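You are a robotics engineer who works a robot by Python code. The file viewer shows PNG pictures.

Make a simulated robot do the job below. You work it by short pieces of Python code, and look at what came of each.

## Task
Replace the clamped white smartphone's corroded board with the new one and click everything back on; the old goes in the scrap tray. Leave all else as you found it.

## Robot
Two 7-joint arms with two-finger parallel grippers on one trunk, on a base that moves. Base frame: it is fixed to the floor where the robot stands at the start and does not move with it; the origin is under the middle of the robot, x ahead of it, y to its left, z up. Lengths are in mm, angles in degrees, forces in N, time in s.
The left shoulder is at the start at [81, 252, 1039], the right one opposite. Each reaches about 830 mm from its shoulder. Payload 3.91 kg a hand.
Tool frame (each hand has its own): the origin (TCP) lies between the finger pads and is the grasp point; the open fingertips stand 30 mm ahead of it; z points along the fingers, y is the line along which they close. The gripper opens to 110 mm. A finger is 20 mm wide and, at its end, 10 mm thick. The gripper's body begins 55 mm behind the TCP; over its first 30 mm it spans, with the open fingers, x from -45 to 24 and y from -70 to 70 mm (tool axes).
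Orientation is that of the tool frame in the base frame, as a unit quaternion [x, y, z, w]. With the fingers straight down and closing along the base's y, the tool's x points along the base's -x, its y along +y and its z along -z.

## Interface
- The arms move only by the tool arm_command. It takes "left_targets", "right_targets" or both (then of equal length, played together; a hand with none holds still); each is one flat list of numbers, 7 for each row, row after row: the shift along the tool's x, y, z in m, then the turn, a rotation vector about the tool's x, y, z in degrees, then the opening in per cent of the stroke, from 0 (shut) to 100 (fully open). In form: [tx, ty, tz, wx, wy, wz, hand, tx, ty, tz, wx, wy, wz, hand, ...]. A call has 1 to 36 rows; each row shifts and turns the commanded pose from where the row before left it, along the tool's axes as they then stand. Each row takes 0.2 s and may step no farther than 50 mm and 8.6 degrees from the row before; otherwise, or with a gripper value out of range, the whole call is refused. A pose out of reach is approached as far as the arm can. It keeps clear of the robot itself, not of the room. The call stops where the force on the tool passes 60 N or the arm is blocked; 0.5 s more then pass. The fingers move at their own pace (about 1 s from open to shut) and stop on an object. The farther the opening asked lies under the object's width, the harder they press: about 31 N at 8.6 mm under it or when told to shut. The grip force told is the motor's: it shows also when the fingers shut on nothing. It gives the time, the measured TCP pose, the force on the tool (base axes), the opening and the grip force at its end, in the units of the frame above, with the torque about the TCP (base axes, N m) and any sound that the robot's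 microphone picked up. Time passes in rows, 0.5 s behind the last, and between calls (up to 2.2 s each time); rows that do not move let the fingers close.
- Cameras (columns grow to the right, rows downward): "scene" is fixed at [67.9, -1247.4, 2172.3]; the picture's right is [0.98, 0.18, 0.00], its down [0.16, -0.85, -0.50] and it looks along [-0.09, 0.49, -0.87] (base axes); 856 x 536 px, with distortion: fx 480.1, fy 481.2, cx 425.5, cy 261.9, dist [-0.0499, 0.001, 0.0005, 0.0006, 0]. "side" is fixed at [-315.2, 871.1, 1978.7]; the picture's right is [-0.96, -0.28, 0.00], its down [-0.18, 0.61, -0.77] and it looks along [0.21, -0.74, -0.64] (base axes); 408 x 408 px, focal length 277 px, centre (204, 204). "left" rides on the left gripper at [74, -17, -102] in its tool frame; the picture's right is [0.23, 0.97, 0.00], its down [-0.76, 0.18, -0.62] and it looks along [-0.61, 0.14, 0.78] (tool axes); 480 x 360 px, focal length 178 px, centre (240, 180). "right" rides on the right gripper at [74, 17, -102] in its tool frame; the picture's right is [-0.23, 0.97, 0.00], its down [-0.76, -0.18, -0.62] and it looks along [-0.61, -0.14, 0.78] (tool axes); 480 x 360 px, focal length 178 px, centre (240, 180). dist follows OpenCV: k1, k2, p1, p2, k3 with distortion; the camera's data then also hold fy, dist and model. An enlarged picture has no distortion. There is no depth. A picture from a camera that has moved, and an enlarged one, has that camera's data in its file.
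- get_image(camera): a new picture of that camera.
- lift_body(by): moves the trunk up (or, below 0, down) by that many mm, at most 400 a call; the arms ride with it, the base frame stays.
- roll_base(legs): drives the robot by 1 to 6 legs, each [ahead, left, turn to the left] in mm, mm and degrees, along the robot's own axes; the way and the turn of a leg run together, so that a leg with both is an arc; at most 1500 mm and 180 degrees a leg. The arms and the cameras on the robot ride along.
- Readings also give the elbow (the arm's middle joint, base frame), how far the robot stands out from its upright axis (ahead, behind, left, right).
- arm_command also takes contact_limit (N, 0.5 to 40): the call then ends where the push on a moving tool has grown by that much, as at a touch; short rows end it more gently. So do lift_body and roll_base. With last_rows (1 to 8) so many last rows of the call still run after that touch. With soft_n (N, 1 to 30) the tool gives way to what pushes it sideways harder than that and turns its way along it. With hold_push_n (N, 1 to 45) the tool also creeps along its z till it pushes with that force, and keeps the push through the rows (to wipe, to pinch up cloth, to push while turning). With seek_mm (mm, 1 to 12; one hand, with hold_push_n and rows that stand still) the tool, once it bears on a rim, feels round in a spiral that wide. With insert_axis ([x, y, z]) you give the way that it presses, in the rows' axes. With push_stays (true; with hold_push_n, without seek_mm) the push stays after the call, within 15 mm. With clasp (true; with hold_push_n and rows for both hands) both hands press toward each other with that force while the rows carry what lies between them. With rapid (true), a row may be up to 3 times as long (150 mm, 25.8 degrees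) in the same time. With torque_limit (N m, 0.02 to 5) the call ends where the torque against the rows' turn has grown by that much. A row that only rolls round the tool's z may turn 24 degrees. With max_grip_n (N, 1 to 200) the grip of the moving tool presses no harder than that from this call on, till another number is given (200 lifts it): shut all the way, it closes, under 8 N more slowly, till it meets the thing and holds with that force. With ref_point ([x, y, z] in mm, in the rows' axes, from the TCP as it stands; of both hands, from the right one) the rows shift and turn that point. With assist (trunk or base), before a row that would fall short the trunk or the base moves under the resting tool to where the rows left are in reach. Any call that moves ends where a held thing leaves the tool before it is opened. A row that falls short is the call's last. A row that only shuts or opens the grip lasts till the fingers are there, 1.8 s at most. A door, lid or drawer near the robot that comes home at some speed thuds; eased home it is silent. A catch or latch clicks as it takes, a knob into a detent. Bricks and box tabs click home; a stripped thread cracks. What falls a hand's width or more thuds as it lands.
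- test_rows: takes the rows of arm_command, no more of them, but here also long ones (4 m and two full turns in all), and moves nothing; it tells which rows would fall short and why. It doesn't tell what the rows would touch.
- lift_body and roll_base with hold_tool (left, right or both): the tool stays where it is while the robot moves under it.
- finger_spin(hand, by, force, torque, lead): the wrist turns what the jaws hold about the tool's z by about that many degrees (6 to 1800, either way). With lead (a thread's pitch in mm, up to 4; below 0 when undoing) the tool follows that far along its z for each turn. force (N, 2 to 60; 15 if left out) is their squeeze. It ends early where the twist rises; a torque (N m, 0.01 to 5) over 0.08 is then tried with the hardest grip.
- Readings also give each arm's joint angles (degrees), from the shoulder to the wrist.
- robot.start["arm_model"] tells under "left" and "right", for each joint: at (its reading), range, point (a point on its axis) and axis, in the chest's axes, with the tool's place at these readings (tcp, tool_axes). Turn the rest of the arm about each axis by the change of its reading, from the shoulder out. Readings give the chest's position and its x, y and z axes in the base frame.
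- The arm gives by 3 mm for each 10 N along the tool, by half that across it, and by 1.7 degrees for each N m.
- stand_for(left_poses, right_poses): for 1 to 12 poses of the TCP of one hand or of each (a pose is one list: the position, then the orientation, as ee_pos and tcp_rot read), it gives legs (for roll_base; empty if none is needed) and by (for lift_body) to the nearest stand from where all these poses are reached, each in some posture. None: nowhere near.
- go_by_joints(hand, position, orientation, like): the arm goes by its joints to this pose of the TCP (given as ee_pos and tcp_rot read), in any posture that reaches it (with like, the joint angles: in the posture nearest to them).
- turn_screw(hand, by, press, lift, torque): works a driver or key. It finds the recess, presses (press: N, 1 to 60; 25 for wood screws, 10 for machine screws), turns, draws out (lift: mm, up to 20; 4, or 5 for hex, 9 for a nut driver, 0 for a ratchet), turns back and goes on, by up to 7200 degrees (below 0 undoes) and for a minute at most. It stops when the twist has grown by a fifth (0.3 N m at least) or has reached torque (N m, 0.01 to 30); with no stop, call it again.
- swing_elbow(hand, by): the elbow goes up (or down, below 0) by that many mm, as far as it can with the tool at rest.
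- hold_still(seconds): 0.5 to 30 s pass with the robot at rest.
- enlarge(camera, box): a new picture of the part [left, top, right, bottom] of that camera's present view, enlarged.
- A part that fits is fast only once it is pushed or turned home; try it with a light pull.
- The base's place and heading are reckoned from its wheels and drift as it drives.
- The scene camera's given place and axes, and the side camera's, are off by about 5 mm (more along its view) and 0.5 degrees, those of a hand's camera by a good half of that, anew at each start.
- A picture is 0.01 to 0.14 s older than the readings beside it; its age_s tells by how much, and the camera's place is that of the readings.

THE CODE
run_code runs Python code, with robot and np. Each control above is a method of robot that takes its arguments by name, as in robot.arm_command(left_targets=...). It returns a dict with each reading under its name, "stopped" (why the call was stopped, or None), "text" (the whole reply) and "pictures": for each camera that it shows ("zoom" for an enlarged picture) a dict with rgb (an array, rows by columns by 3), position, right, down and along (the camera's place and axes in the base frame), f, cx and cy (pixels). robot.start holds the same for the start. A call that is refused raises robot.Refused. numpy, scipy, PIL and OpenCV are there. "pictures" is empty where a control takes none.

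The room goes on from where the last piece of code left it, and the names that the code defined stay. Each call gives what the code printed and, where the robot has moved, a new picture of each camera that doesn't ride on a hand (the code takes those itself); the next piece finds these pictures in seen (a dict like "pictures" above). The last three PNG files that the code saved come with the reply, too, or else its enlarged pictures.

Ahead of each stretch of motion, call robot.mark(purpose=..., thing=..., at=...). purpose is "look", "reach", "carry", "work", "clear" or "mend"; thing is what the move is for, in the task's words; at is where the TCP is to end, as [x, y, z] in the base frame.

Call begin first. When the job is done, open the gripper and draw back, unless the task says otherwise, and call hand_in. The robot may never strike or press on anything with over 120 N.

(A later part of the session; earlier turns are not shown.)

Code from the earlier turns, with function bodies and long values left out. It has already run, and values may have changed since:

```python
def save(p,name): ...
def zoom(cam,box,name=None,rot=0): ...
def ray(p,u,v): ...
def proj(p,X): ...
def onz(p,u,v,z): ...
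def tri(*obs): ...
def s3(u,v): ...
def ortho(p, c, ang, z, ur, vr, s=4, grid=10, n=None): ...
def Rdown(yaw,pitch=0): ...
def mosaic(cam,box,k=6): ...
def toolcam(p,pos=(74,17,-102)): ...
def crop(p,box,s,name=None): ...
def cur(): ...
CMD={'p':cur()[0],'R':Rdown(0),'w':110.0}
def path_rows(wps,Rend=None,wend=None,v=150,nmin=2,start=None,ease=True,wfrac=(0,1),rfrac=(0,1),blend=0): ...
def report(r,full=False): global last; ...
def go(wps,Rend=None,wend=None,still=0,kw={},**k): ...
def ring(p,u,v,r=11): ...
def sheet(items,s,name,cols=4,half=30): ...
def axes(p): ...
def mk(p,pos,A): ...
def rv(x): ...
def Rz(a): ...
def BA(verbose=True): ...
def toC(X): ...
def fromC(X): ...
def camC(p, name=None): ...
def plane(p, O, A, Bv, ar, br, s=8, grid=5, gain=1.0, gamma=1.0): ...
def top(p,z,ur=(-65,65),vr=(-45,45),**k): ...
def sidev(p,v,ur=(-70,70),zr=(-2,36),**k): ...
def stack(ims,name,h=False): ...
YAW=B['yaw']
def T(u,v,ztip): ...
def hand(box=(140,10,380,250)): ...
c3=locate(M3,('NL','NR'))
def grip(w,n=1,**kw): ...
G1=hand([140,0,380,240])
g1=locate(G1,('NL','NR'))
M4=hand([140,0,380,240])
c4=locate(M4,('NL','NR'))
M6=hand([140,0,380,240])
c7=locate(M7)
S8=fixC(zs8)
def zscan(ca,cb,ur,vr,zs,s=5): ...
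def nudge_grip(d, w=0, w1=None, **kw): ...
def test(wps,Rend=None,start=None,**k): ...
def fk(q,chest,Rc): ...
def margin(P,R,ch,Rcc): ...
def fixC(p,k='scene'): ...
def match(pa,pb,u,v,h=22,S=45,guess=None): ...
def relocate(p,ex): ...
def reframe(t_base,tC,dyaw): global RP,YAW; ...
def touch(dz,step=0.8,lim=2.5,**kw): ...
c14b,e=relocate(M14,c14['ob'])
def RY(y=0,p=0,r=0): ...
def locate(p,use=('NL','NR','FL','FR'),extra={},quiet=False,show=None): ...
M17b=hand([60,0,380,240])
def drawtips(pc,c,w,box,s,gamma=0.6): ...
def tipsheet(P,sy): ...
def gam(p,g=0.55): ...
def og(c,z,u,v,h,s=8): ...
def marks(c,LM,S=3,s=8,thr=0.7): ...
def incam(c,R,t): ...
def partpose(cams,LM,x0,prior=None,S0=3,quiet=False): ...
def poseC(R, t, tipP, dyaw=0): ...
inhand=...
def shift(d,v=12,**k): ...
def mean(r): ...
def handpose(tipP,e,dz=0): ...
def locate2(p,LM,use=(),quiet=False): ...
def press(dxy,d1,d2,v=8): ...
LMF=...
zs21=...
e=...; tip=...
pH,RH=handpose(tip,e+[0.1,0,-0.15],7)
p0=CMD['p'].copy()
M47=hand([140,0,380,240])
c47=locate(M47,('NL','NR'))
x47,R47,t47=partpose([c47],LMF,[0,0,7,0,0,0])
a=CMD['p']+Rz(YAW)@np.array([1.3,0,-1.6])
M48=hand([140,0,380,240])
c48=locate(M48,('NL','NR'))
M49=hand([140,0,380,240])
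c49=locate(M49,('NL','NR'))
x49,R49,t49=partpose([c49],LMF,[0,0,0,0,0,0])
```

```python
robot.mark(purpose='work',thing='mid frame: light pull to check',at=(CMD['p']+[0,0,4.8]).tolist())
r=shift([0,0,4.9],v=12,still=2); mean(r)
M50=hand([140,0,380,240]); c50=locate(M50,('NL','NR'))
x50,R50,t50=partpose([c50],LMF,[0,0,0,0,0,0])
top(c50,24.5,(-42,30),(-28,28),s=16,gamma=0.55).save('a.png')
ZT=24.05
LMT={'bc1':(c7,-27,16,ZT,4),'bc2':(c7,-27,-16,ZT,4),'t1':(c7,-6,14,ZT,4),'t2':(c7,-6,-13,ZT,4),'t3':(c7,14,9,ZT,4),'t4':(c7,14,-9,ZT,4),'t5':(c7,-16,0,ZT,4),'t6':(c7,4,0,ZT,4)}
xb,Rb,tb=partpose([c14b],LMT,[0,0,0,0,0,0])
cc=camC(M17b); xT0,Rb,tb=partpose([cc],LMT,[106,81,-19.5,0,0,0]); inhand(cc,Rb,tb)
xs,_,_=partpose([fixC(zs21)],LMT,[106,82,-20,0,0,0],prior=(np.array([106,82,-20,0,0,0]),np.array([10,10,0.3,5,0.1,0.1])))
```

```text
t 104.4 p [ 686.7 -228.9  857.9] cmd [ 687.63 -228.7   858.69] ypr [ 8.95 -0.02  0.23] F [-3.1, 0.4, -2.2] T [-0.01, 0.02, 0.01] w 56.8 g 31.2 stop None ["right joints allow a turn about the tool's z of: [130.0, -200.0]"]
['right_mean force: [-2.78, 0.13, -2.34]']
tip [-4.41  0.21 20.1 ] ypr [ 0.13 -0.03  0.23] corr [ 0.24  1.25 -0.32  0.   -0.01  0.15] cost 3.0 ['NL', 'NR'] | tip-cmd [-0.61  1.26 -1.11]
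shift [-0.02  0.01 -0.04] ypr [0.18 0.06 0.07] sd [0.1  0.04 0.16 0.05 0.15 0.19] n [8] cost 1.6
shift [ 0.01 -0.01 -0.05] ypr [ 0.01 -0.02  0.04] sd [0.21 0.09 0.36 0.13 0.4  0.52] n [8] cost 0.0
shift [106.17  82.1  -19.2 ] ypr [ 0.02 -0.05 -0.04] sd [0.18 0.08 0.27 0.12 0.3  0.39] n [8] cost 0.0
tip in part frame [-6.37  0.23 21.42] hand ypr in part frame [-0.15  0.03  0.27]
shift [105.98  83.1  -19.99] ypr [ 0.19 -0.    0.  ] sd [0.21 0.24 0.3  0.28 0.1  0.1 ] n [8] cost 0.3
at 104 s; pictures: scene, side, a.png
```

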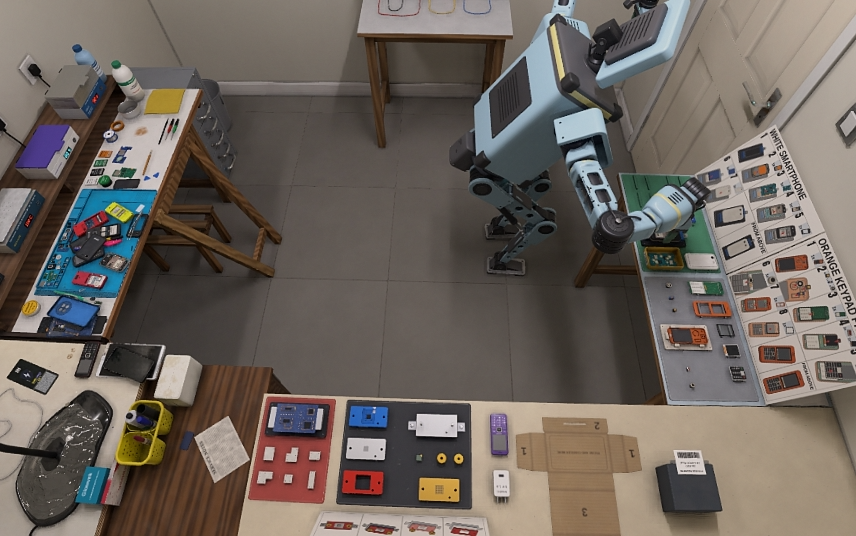

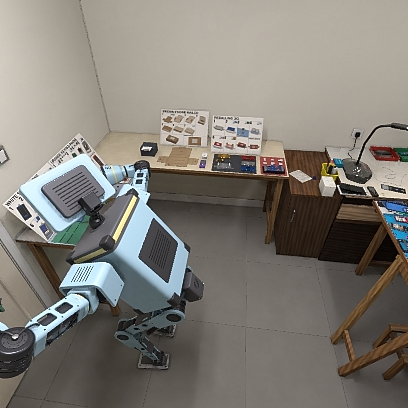

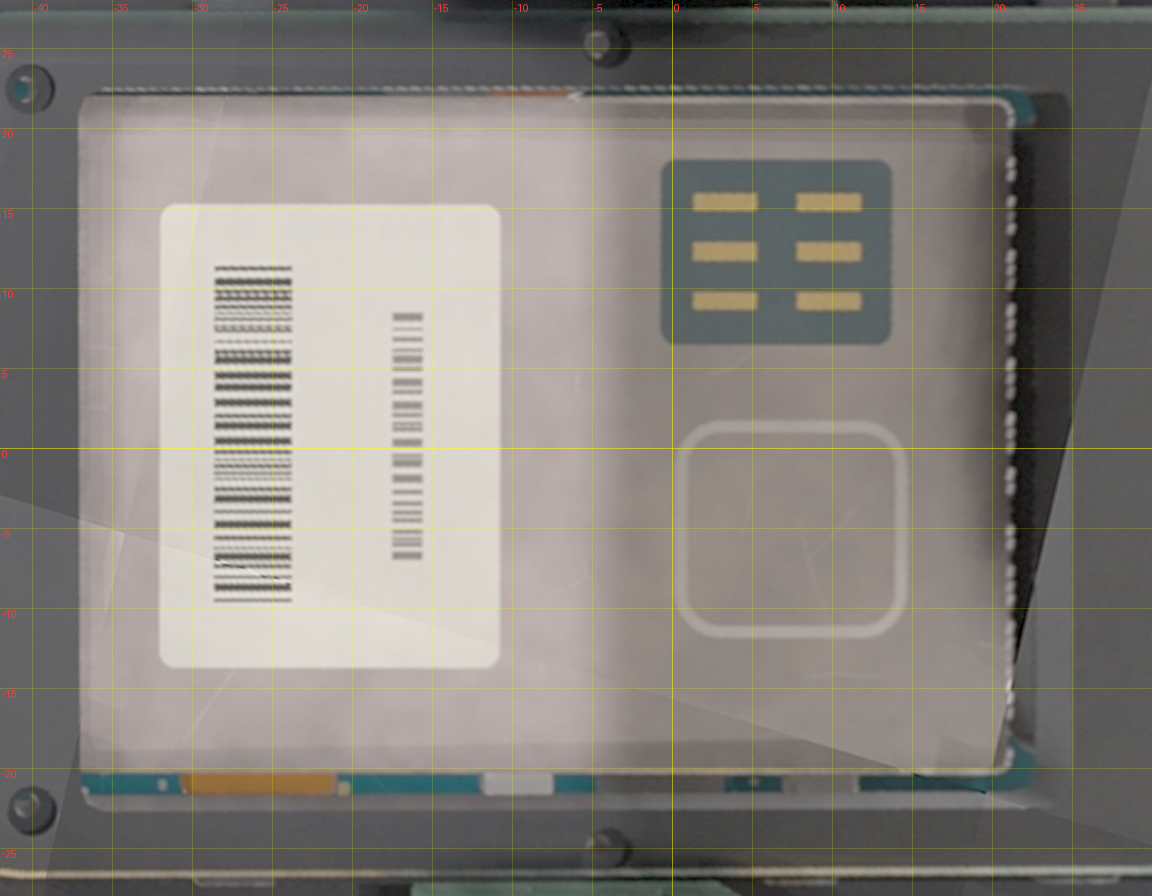

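```python
robot.mark(purpose='clear',thing='mid frame',at=T(-4.4,0.3,42).tolist())
nudge_grip([0,0,-0.7],65,w1=0)
OFF=np.array([0,-0.7,-0.3])
tB=xT0[:3]+[-6.3,0.25,24.2]
robot.mark(purpose='reach',thing='battery',at=T(*tB).tolist())
wps=[T(-4.4,0.3,44),T(tB[0]-1,tB[1]-1,36),T(tB[0],tB[1],tB[2]+8)]
r=go(wps,RY(0,0,-0.1),wend=52,v=150,blend=20,wfrac=(0.25,0.8))
M51=hand([140,0,380,240]); c51=camC(M51)
x51,R51,t51=partpose([c51],LMT,xT0); tip,e=inhand(c51,R51,t51)
crop(M51,(0,300,1100,1280),0.6,'a.png')
```

```text
t 105.1 p [ 687.6 -227.9  857.6] cmd [ 687.63 -228.7   857.99] ypr [ 8.95 -0.02  0.23] F [-0.2, 0.2, 0.9] T [0.02, 0.05, 0.03] w 64.8 g 0.0 stop None ["right joints allow a turn about the tool's z of: [130.0, -200.0]"]
t 107.2 p [ 776.7 -130.7  849.4] cmd [ 777.16 -130.85  850.18] ypr [ 8.95 -0.01  0.11] F [0.4, -0.2, -0.9] T [0.01, -0.01, -0.01] w 52.6 g 0.2 stop None ["right joints allow a turn about the tool's z of: [130.0, -210.0]"]
shift [105.69  81.66 -19.62] ypr [ 0.   -0.12  0.02] sd [0.19 0.09 0.3  0.12 0.34 0.44] n [8] cost 0.0
tip in part frame [-6.31  0.28 31.55] hand ypr in part frame [-0.02  0.12  0.09]
at 107 s; pictures: scene, side, a.png
```

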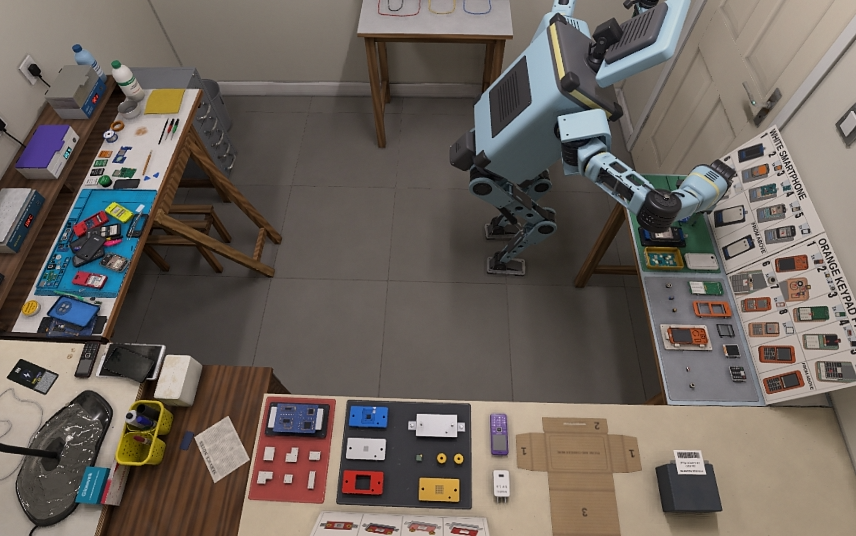

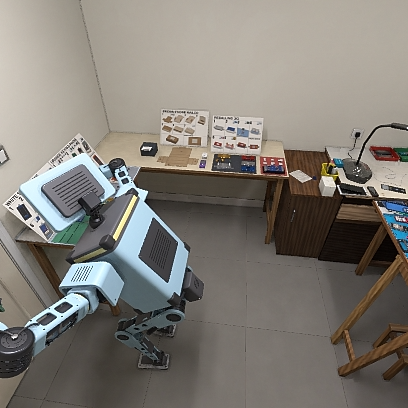

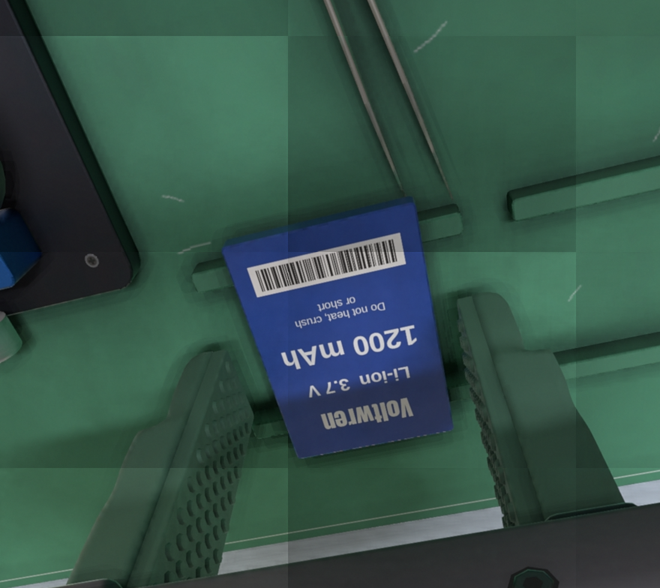

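```python
r=shift([-0.5,0,-7.5],v=30,wend=48.5)
M52=hand([140,0,380,240]); c52=camC(M52)
x52,R52,t52=partpose([c52],LMT,x51); tip,e=inhand(c52,R52,t52)
d=np.array([-6.8,0.25,24.0])-tip; print(d)
if np.abs(d).max()<1.6:
    d[0]=0
    nudge_grip(d,0,max_grip_n=20) if np.abs(d).max()>0.3 else grip(0,max_grip_n=20)
    G10=hand([140,0,380,240]); g10=camC(G10)
    x10,R10,t10=partpose([g10],LMT,x52); tip,e=inhand(g10,R10,t10)
    crop(G10,(0,300,1100,1280),0.6,'a.png')
```

```text
t 107.9 p [ 776.5 -130.9  841.8] cmd [ 776.66 -130.93  842.68] ypr [ 8.95 -0.01  0.11] F [-0.6, 0.6, 0.3] T [-0.01, 0.05, 0.0] w 48.8 g 0.1 stop None ["right joints allow a turn about the tool's z of: [130.0, -210.0]"]
shift [105.28  81.47 -20.79] ypr [-0.02 -0.05  0.03] sd [0.18 0.08 0.28 0.12 0.31 0.41] n [8] cost 0.0
tip in part frame [-6.16  0.3  25.12] hand ypr in part frame [0.   0.05 0.09]
[-0.64 -0.05 -1.12]
t 108.8 p [ 777.5 -131.5  841.9] cmd [ 776.67 -130.98  841.56] ypr [ 8.95 -0.01  0.11] F [0.2, -0.5, 0.0] T [0.01, 0.03, 0.01] w 42.8 g 17.5 stop None ["right joints allow a turn about the tool's z of: [130.0, -210.0]"]
shift [106.15  80.78 -20.02] ypr [ 0.   -0.04  0.07] sd [0.18 0.08 0.28 0.12 0.31 0.41] n [8] cost 0.0
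tip in part frame [-6.14  0.25 24.44] hand ypr in part frame [-0.02  0.04  0.05]
at 109 s; pictures: scene, side, a.png
```

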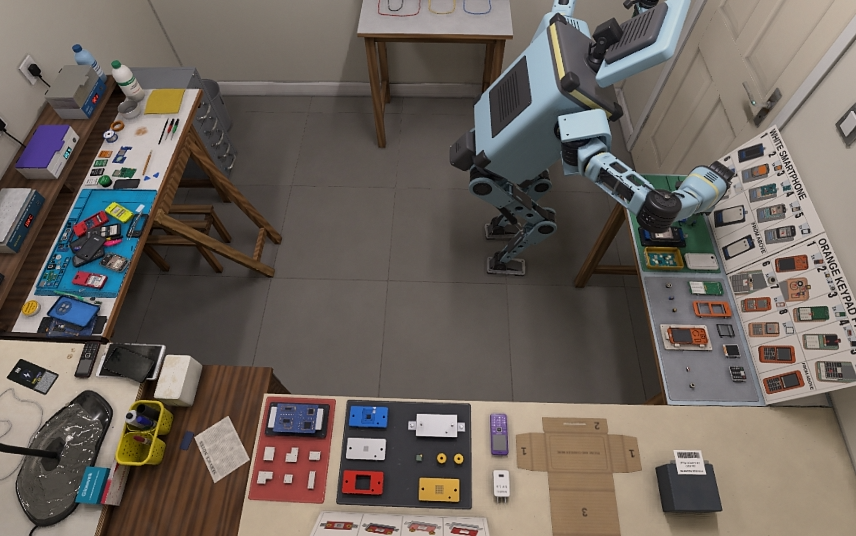

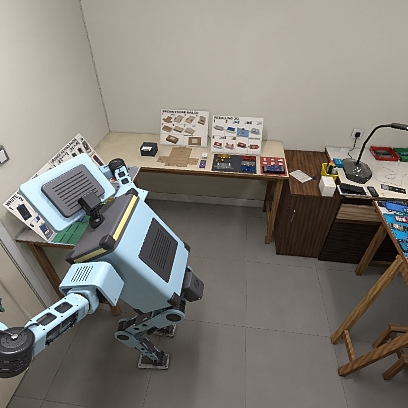

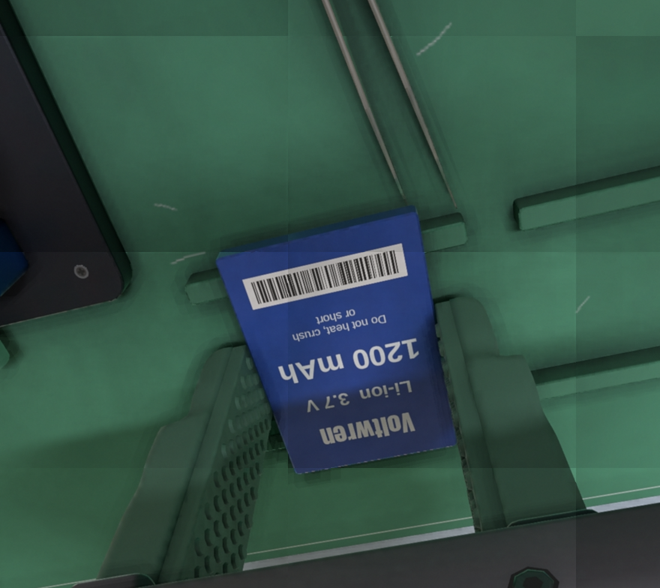

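```python
OFF=np.array([0.4,-1.3,-0.1])
pH,RH=handpose(tip,e+[-0.1,0,-0.15],8.5)
robot.mark(purpose='carry',thing='battery',at=handpose(tip,e,2.3)[0].tolist())
p0=CMD['p'].copy()
r=go([p0+[0,0,42],pH+Rz(YAW)@[1,1,16],pH],RH,v=120,blend=18,rfrac=(0.2,0.8))
M53=hand([140,0,380,240]); c53=locate(M53,('NL','NR'))
x53,R53,t53=partpose([c53],LMT,[0,0,8.5,0,0,0]); inhand(c53,R53,t53)
crop(M53,(0,200,1100,1280),0.7,'a.png')
```

```text
t 111.6 p [ 685.  -230.   869.9] cmd [ 685.64 -229.01  870.32] ypr [ 8.95 -0.01  0.11] F [-0.4, 0.6, -0.3] T [-0.03, -0.03, -0.04] w 42.8 g 17.4 stop None ["right joints allow a turn about the tool's z of: [130.0, -200.0]"]
tip [-5.9  -1.11 32.94] ypr [ 0.11 -0.01  0.11] corr [ 0.68  0.87  0.52 -0.   -0.    0.12] cost 2.3 ['NL', 'NR'] | tip-cmd [ 0.05 -0.01  0.1 ]
shift [ 0.24 -1.34  8.51] ypr [ 0.13 -0.04  0.06] sd [0.18 0.08 0.28 0.12 0.31 0.41] n [8] cost 0.0
tip in part frame [-6.13  0.25 24.43] hand ypr in part frame [-0.02  0.03  0.06]
at 112 s; pictures: scene, side, a.png
```

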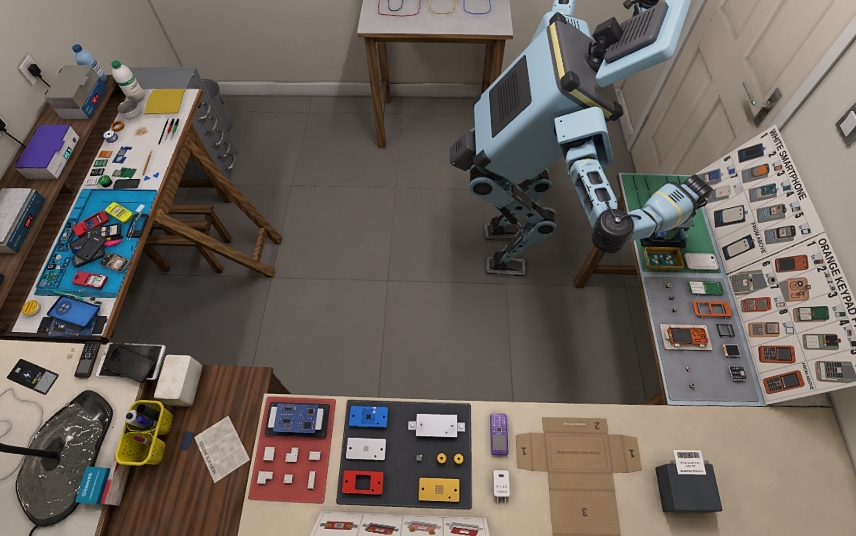

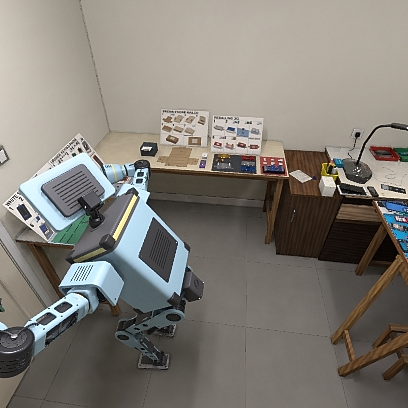

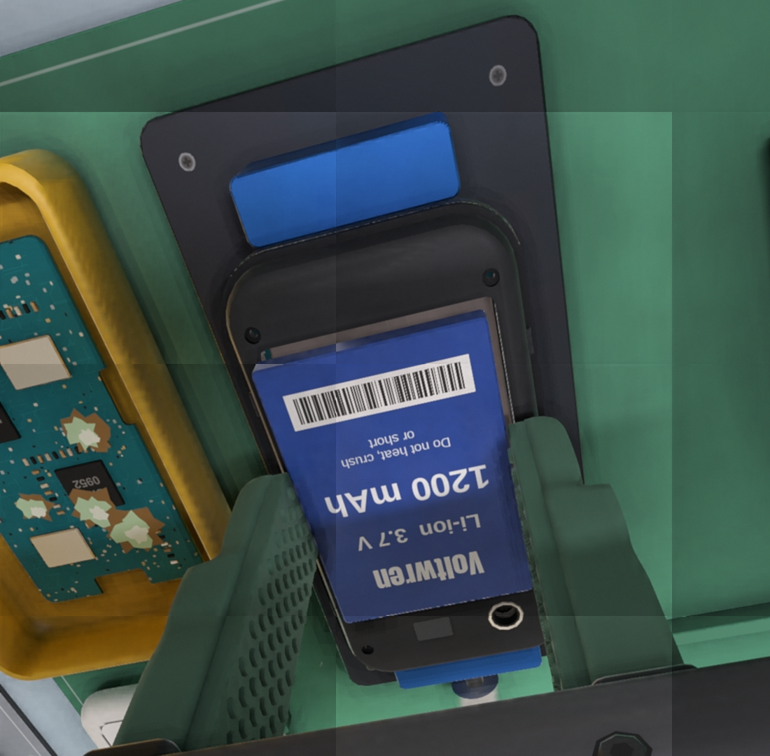

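```python
r=shift([-0.15,1.15,-2.3])
M54=hand([140,0,380,240]); c54=locate(M54,('NL','NR'))
x54,R54,t54=partpose([c54],LMT,[0,0,6,0,0,0])
crop(M54,(0,200,1100,1280),0.5,'a.png')
```

```text
t 112.2 p [ 684.7 -227.3  868.8] cmd [ 685.32 -227.89  868.02] ypr [8.95 0.11 0.01] F [0.6, 0.0, -0.7] T [0.03, -0.05, -0.01] w 42.8 g 18.6 stop None ["right joints allow a turn about the tool's z of: [130.0, -200.0]"]
tip [-5.99  0.79 30.39] ypr [0.09 0.1  0.01] corr [ 0.64  0.1  -0.93 -0.   -0.02  0.11] cost 1.9 ['NL', 'NR'] | tip-cmd [ 0.1   0.73 -0.15]
shift [0.13 0.54 5.95] ypr [ 0.12  0.05 -0.06] sd [0.18 0.08 0.28 0.12 0.31 0.41] n [8] cost 0.0
at 112 s; pictures: scene, side, a.png
```

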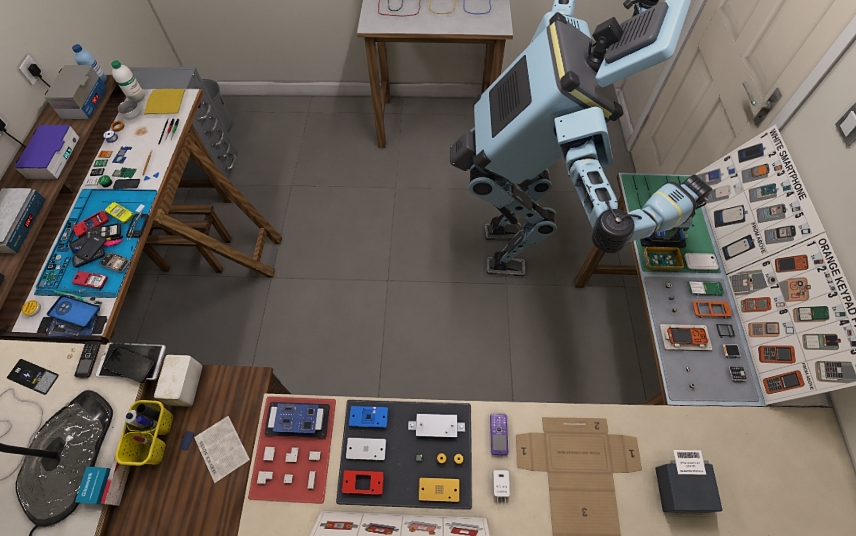

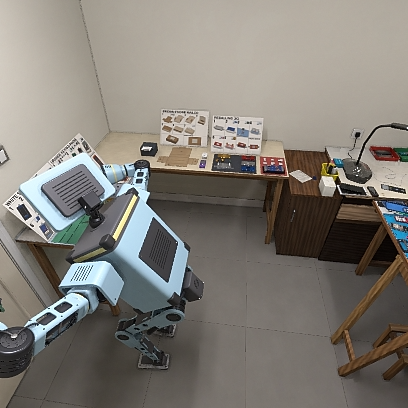

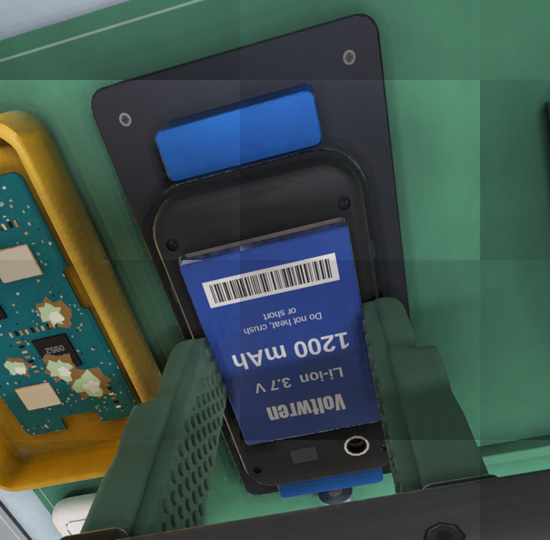

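```python
a=CMD['p']+Rz(YAW)@np.array([-0.05,-0.4,-0.2])
r=go([a,a+[0,0,-3.2]],v=6,still=2); mean(r)
M55=hand([140,0,380,240]); c55=locate(M55,('NL','NR'))
x55,R55,t55=partpose([c55],LMT,[0,0,2.5,0,0,0]); inhand(c55,R55,t55)
crop(M55,(0,200,1100,1280),0.8,'a.png')
```

```text
t 113.7 p [ 685.4 -227.5  864.9] cmd [ 685.33 -228.3   864.62] ypr [8.95 0.11 0.12] F [0.4, 0.5, -0.4] T [0.01, 0.02, 0.03] w 42.8 g 17.8 stop None ["right joints allow a turn about the tool's z of: [130.0, -200.0]"]
['right_mean force: [0.33, -0.02, -0.14]']
tip [-5.97  0.74 27.32] ypr [0.12 0.1  0.12] corr [-0.02  0.19 -0.1  -0.01 -0.    0.13] cost 1.4 ['NL', 'NR'] | tip-cmd [0.17 1.08 0.18]
shift [0.15 0.51 2.88] ypr [0.14 0.07 0.06] sd [0.18 0.08 0.28 0.12 0.31 0.41] n [8] cost 0.0
tip in part frame [-6.13  0.25 24.44] hand ypr in part frame [-0.02  0.03  0.06]
at 114 s; pictures: scene, side, a.png
```

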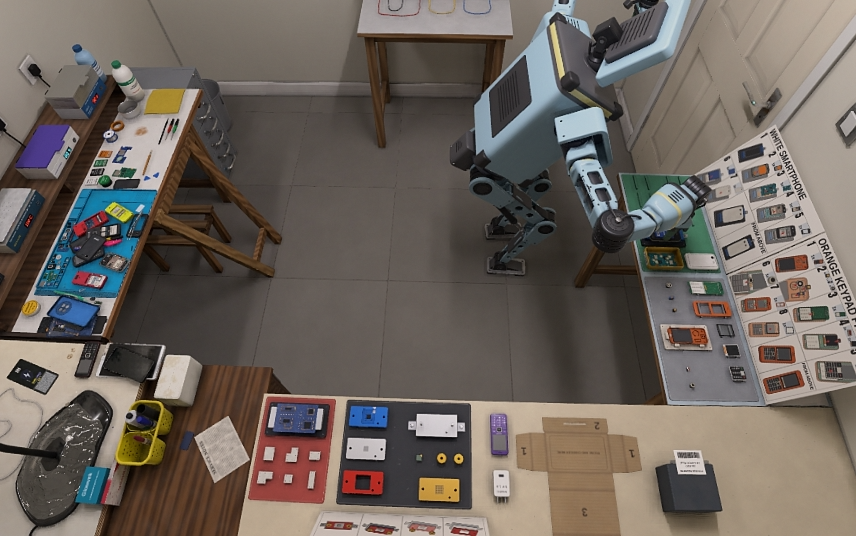

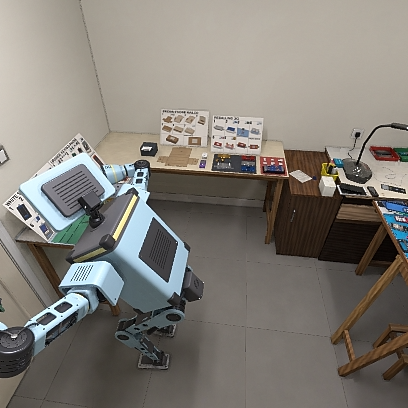

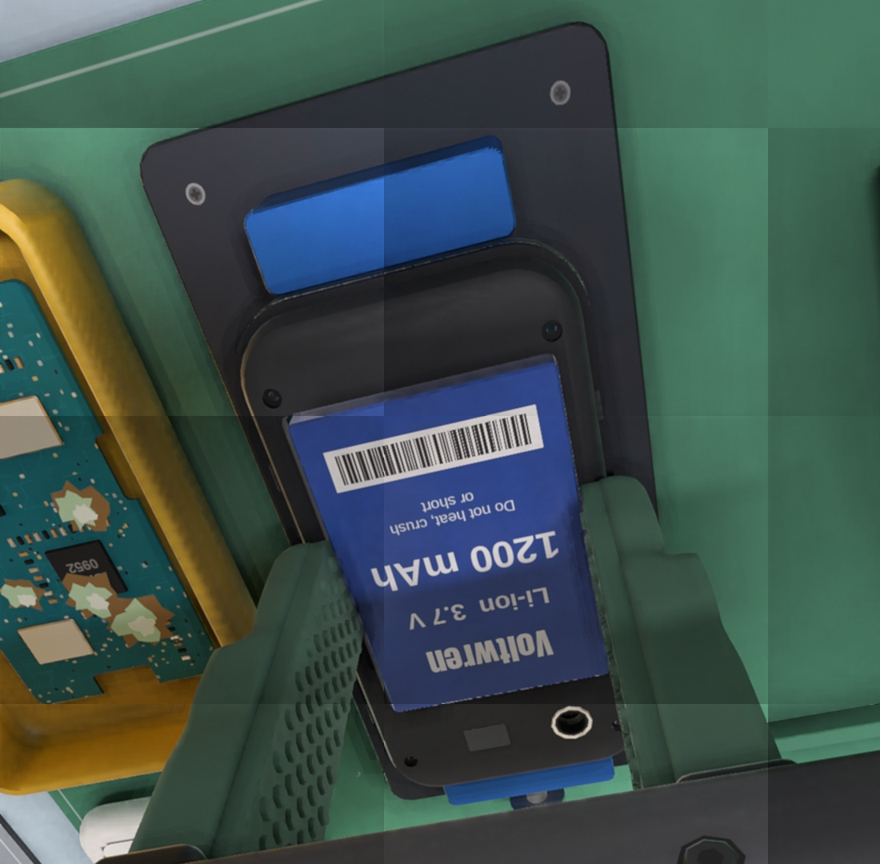

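```python
nudge_grip([0,-0.45,-0.4],48,w1=0)
M56=hand([140,0,380,240]); c56=locate(M56,('NL','NR'))
x56,R56,t56=partpose([c56],LMT,[0,0,0,0,0,0])
crop(M56,(0,200,1100,1280),0.8,'a.png')
```

```text
t 114.7 p [ 685.8 -228.4  864.7] cmd [ 685.4  -228.74  864.22] ypr [8.49 0.   0.  ] F [-0.1, 0.5, 0.5] T [0.0, 0.01, -0.01] w 50.0 g 0.1 stop None ["right joints allow a turn about the tool's z of: [130.0, -200.0]"]
tip [-5.97 -0.04 26.77] ypr [-0.35 -0.   -0.  ] corr [-0.36  0.38 -0.45 -0.   -0.    0.13] cost 1.6 ['NL', 'NR'] | tip-cmd [0.17 0.76 0.03]
shift [ 0.14  0.56 -0.11] ypr [ 0.1  -0.02 -0.03] sd [0.19 0.08 0.29 0.12 0.32 0.42] n [8] cost 0.0
at 115 s; pictures: scene, side, a.png
```

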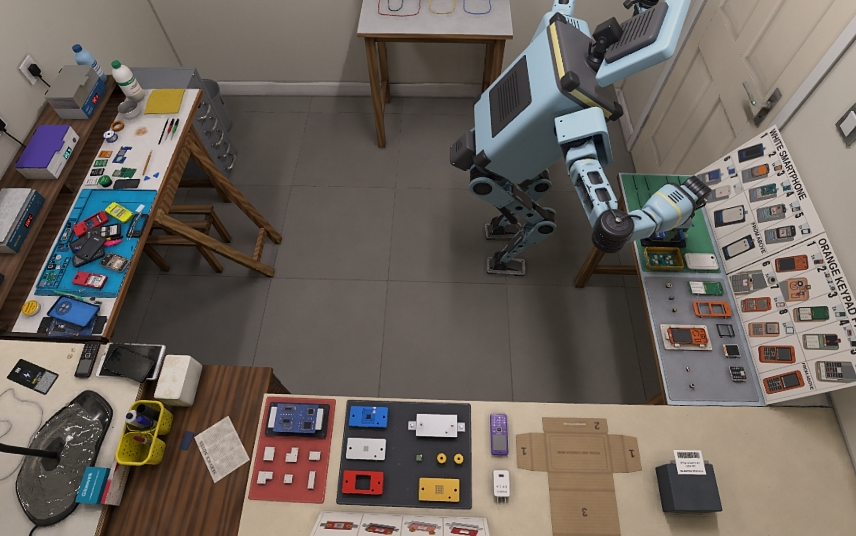

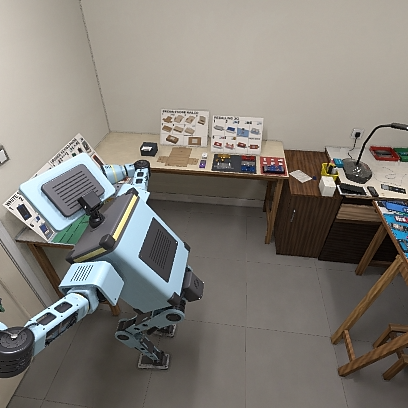

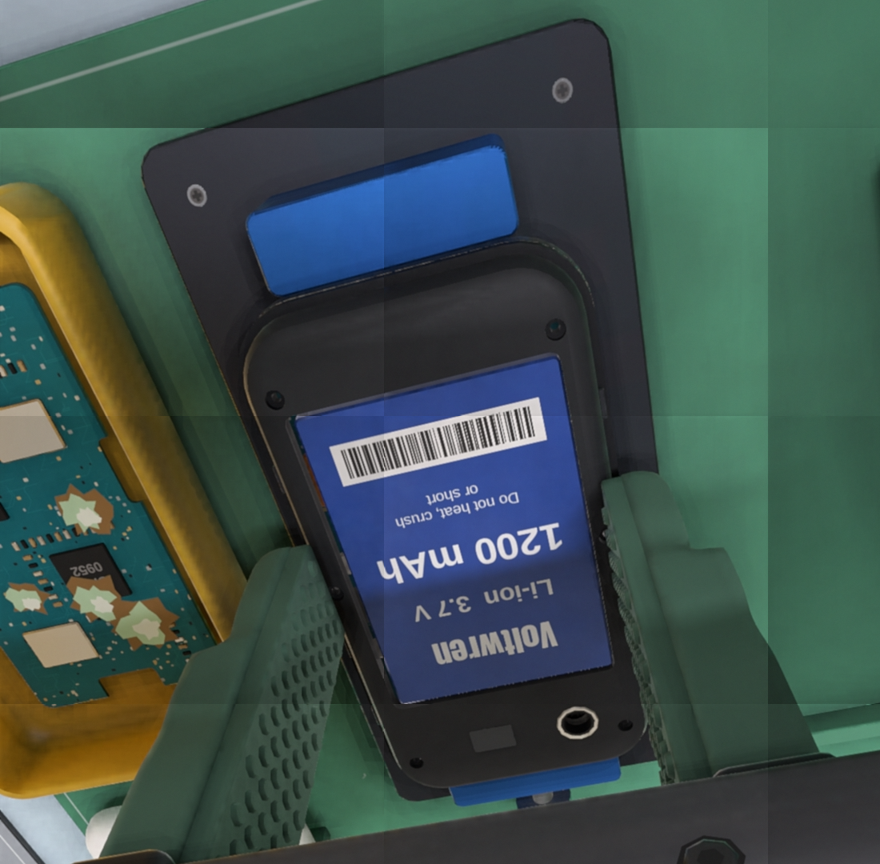

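```python
robot.mark(purpose='work',thing='battery: press home',at=(CMD['p']+[0,0,-0.6]).tolist())
p0=CMD['p'].copy()
rows1,p1,_,_=path_rows([p0+Rz(YAW)@[-0.5,0.6,3.0]],wend=14,v=10,nmin=3,wfrac=(0.26,1))
CMD.update(p=p1,w=14.0)
rows2,p2,_,_=path_rows([p1+[0,0,-6.8]],v=12)
r=robot.arm_command(right_targets=rows1+rows2+[0,0,0,0,0,0,14/1.1]*2); CMD['p']=p2; report(r); mean(r)
M57=hand([140,0,380,240]); c57=locate(M57,('NL','NR','FL','FR'))
LMT2={k:LMT[k] for k in('bc1','bc2')}
top(c57,24.05,(-42,30),(-28,28),s=14,gamma=0.55).save('a.png')
print({k:onz(c57,*v[1],ZT)-v[0] for k,v in marks(c57,LMT).items()})
```

```text
t 117.7 p [ 685.9 -227.3  864.7] cmd [ 684.81 -228.23  860.42] ypr [ 8.72 -0.11 -0.01] F [-1.6, -0.1, 7.1] T [-0.05, 0.03, 0.0] w 14.1 g 0.0 stop None ["right joints allow a turn about the tool's z of: [130.0, -200.0]"]
['right_mean force: [-0.99, -1.11, 7.22]']
tip [-6.43  0.98 26.35] ypr [-0.21 -0.1  -0.01] corr [-1.13  0.21 -0.87 -0.    0.01  0.03] cost 1.6 ['NL', 'NR', 'FL'] | tip-cmd [0.21 1.18 3.41]
{'bc1': array([0.04, 0.53, 0.  ]), 'bc2': array([0.08, 0.56, 0.  ]), 't4': array([0.09, 0.59, 0.  ]), 't5': array([0.06, 0.55, 0.  ]), 't6': array([0.07, 0.57, 0.  ])}
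at 118 s; pictures: scene, side, a.png
```

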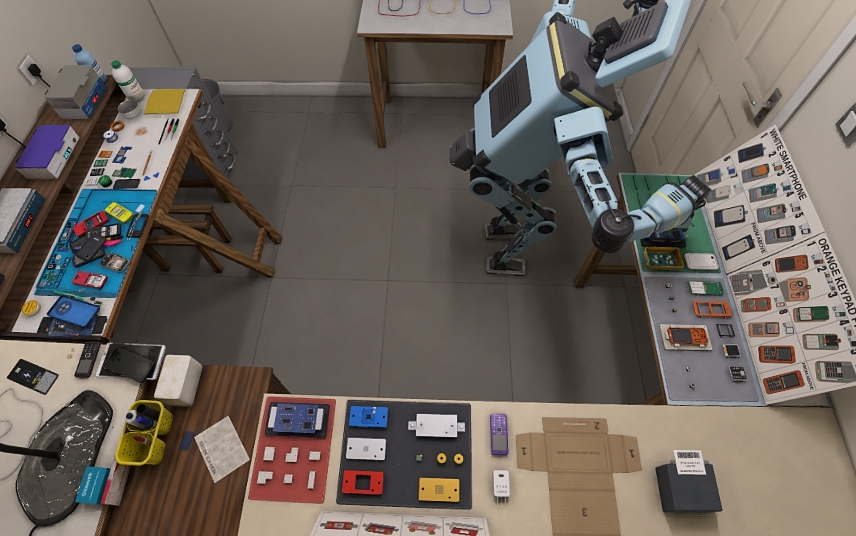

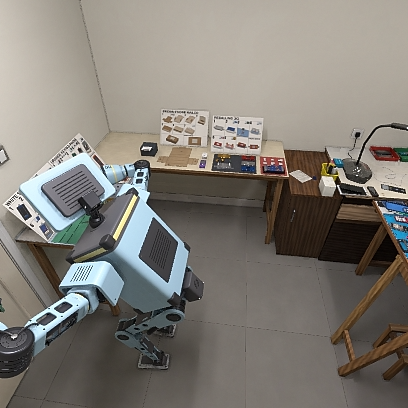

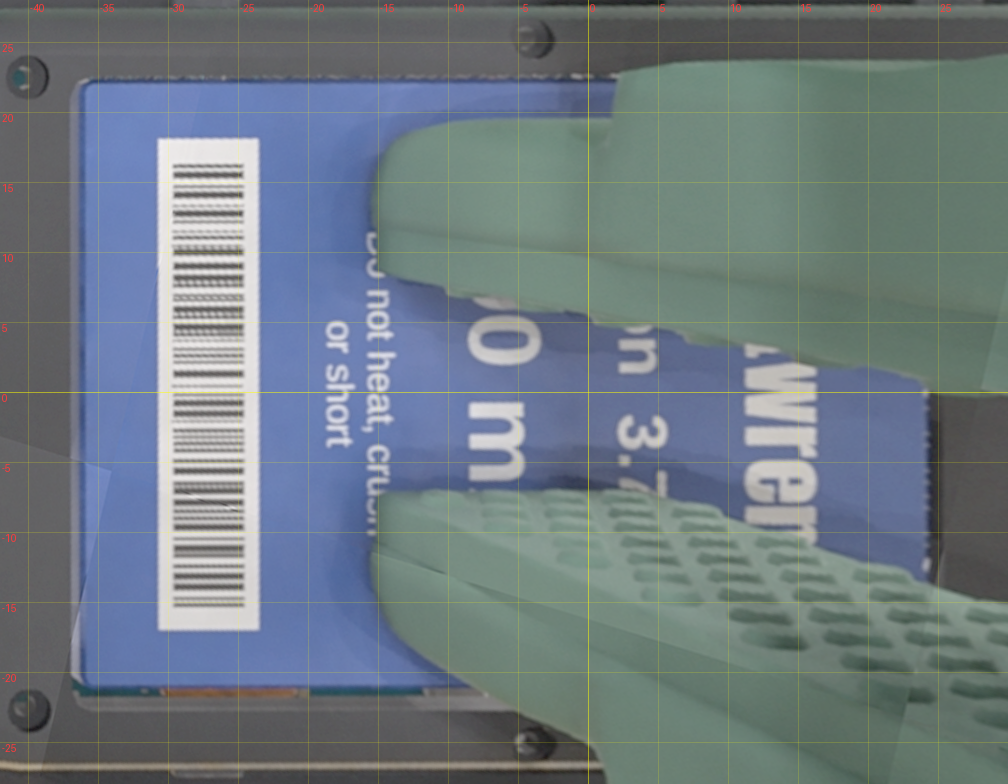

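```python
ZC=26.1
LMC={'g1':(c3,-43,21,ZC,3.5),'g2':(c3,-43,-21,ZC,3.5),'g3':(c3,43,21,ZC,3),'g4':(c3,43,-21,ZC,3),'spk':(c3,37,-6.5,ZC,5.5)}
for P,c in ((G1,g1),(M4,c4),(M6,camC(M6))):
    x,R,t=partpose([c],LMC,np.r_[c['tC']-[0,0.25,49.8],0,0,0]); inhand(c,R,t)
xs,_,_=partpose([S8],LMC,[110.8,-96,-20,0,0,0],prior=(np.array([110.8,-96,-20,0,0,0]),np.array([10,10,0.3,5,0.1,0.1])))
robot.mark(purpose='clear',thing='battery',at=T(-6.4,0,45).tolist())
r=shift([0,-0.8,1.9],v=8)
OFF=np.array([0,-0.9,-0.2])
tC_=np.array([110.8,-95.7,-0.2])
robot.mark(purpose='reach',thing='back cover',at=T(*tC_).tolist())
wps=[T(-6.4,0,48),T(tC_[0]-2,tC_[1]+1,40),T(tC_[0],tC_[1],tC_[2]+12)]
rows,_,_,_=path_rows(wps,RY(0,0,0),v=150,blend=20); tr=robot.test_rows(right_targets=rows)['text']; print(tr)
r=go(wps,RY(0,-0.1,-0.1),wend=70,v=150,blend=20,wfrac=(0.08,0.65))
M58=hand([140,0,380,240]); c58=locate(M58,('FR',))
x58,R58,t58=partpose([c58],LMC,[110.8,-96,-20,0,0,0]); tip,e=inhand(c58,R58,t58)
crop(M58,(0,0,1440,1280),0.7,'a.png')
zs22=zoom('scene',[630,205,710,265],'b.png')
```

```text
shift [ 0.02 -0.    0.01] ypr [0.03 0.01 0.05] sd [0.1  0.06 0.19 0.05 0.16 0.25] n [5] cost 0.0
tip in part frame [-0.15  0.26 19.81] hand ypr in part frame [ 0.08 -0.23 -0.29]
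shift [ 0.61 -0.13 14.4 ] ypr [ 0.03 -0.01  0.06] sd [0.1  0.06 0.19 0.05 0.16 0.25] n [5] cost 0.1
tip in part frame [-0.15  0.26 19.81] hand ypr in part frame [ 0.07 -0.22 -0.27]
shift [108.8  -97.64 -20.18] ypr [-0.2   0.02  0.04] sd [0.1  0.06 0.19 0.05 0.16 0.25] n [5] cost 0.1
tip in part frame [-0.15  0.27 19.8 ] hand ypr in part frame [ 0.07 -0.23 -0.29]
shift [111.14 -96.07 -19.99] ypr [ 0.06 -0.01 -0.  ] sd [0.25 0.24 0.3  0.22 0.1  0.1 ] n [3] cost 0.4
t 118.4 p [ 686.1 -227.8  864.7] cmd [ 684.94 -229.02  862.32] ypr [ 8.72 -0.01  0.11] F [-0.4, 1.3, 2.5] T [-0.02, 0.01, -0.02] w 14.0 g 0.0 stop None ["right joints allow a turn about the tool's z of: [130.0, -200.0]"]
every row is in reach
t 120.8 p [ 814.7 -303.8  849. ] cmd [ 815.69 -305.22  849.08] ypr [ 8.72 -0.11 -0.01] F [-0.1, 0.8, -0.2] T [-0.01, -0.01, 0.03] w 70.0 g 0.0 stop None ["right joints allow a turn about the tool's z of: [160.0, -180.0]"]
tip [110.77 -94.67  11.79] ypr [-0.26 -0.12 -0.  ] corr [ 0.74  0.48  0.27  0.01 -0.   -0.01] cost 0.6 ['FR'] | tip-cmd [0.06 1.97 0.19]
shift [110.96 -95.85 -20.52] ypr [-0.04 -0.07  0.07] sd [0.11 0.07 0.22 0.06 0.19 0.29] n [5] cost 0.1
tip in part frame [-0.17  1.19 32.31] hand ypr in part frame [-0.22 -0.05 -0.07]
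at 121 s; pictures: scene, side, a.png, b.png
```

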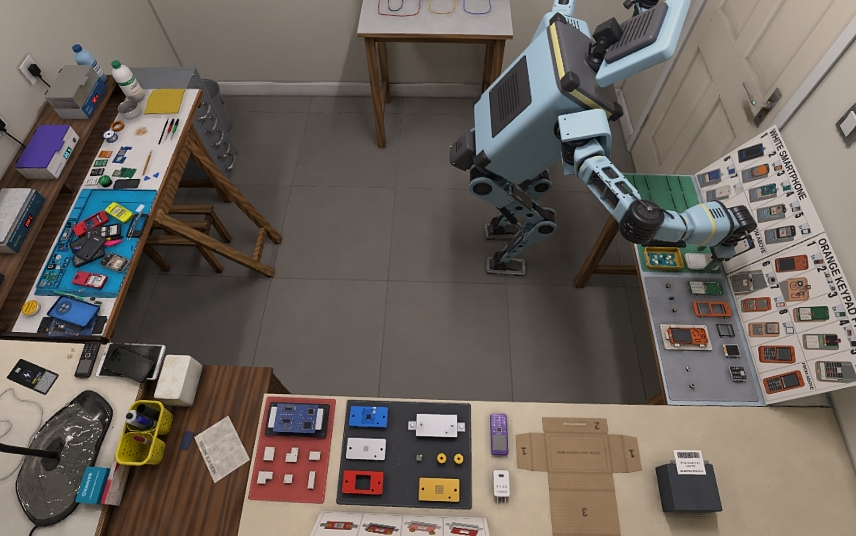

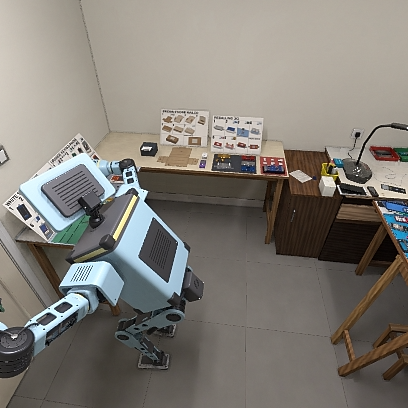

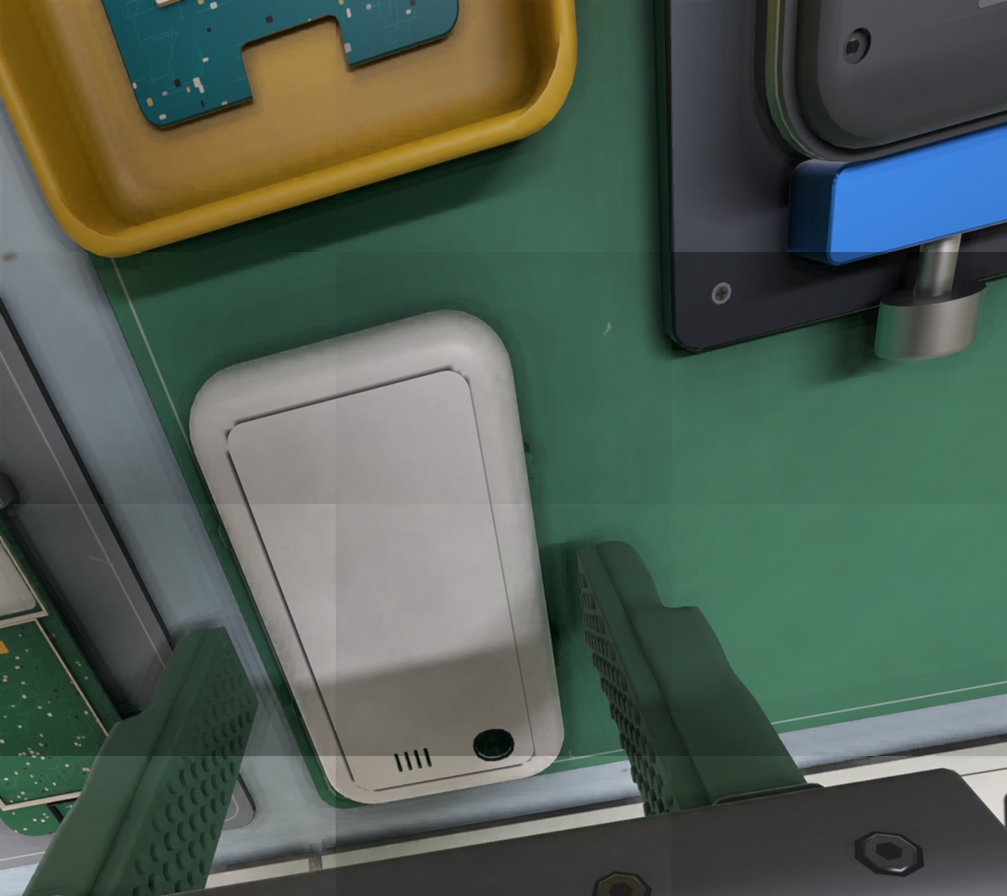

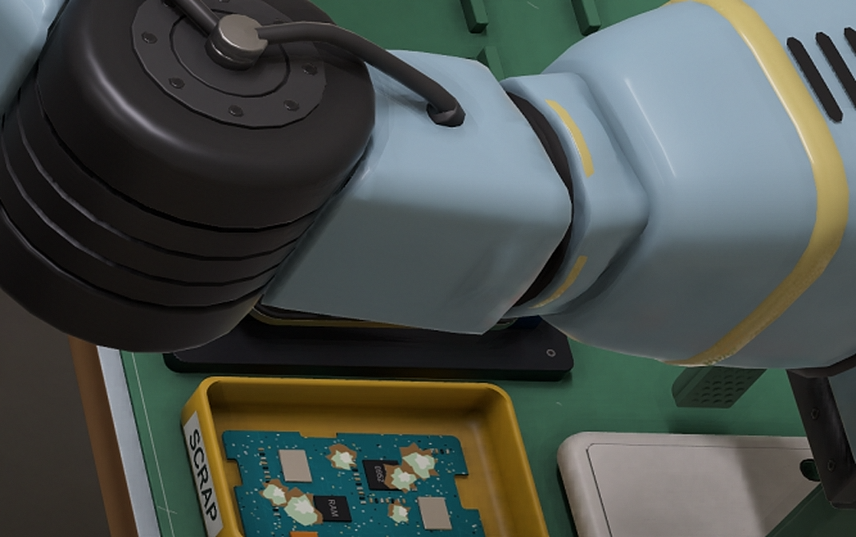

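```python
r=shift([-0.3,-0.8,-11.8],v=40,wend=66)
M59=hand([140,0,380,240]); c59=locate(M59,('FR',))
x59,R59,t59=partpose([c59],LMC,x58); tip,e=inhand(c59,R59,t59)
d=np.array([-0.5,0.26,20.4])-tip; print(d)
if np.abs(d).max()<1.6:
    d[0]=0; d[2]=d[2] if abs(d[2])>0.7 else 0
    nudge_grip(d,0,max_grip_n=200) if np.abs(d).max()>0.35 else grip(0,max_grip_n=200)
    G11=hand([140,0,380,240]); g11=locate(G11,('FR',))
    x11,R11,t11=partpose([g11],LMC,x59); tip,e=inhand(g11,R11,t11)
    crop(G11,(0,300,1100,1280),0.6,'a.png')
```

```text
t 121.9 p [ 813.8 -306.3  836.5] cmd [ 815.52 -306.06  837.28] ypr [ 8.72 -0.11 -0.01] F [0.5, 0.8, -0.7] T [0.02, -0.02, 0.04] w 66.7 g 0.0 stop None ["right joints allow a turn about the tool's z of: [160.0, -180.0]"]
tip [110.79 -96.36  -0.18] ypr [-0.28 -0.12  0.01] corr [ 1.92  1.31  0.8   0.02 -0.   -0.03] cost 4.3 ['FR'] | tip-cmd [0.38 1.08 0.02]
shift [110.81 -96.1  -19.76] ypr [-0.01  0.01  0.12] sd [0.1  0.06 0.18 0.05 0.16 0.25] n [5] cost 0.1
tip in part frame [-0.02 -0.26 19.59] hand ypr in part frame [-0.27 -0.13 -0.11]
[-0.48  0.52  0.81]
t 122.9 p [ 814.3 -304.   838.1] cmd [ 815.44 -305.55  838.09] ypr [ 8.72 -0.11 -0.01] F [-0.3, 0.4, -0.4] T [0.0, 0.02, -0.02] w 58.9 g 31.0 stop None ["right joints allow a turn about the tool's z of: [160.0, -180.0]"]
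tip [110.81 -95.15   0.9 ] ypr [-0.26 -0.12 -0.01] corr [ 1.25  0.22  0.28  0.   -0.   -0.01] cost 1.2 ['FR'] | tip-cmd [0.4  1.77 0.29]
shift [110.93 -95.41 -19.26] ypr [-0.04  0.02  0.22] sd [0.1  0.06 0.19 0.05 0.16 0.26] n [5] cost 0.1
tip in part frame [-0.12  0.27 20.16] hand ypr in part frame [-0.22 -0.14 -0.22]
at 123 s; pictures: scene, side, a.png
```

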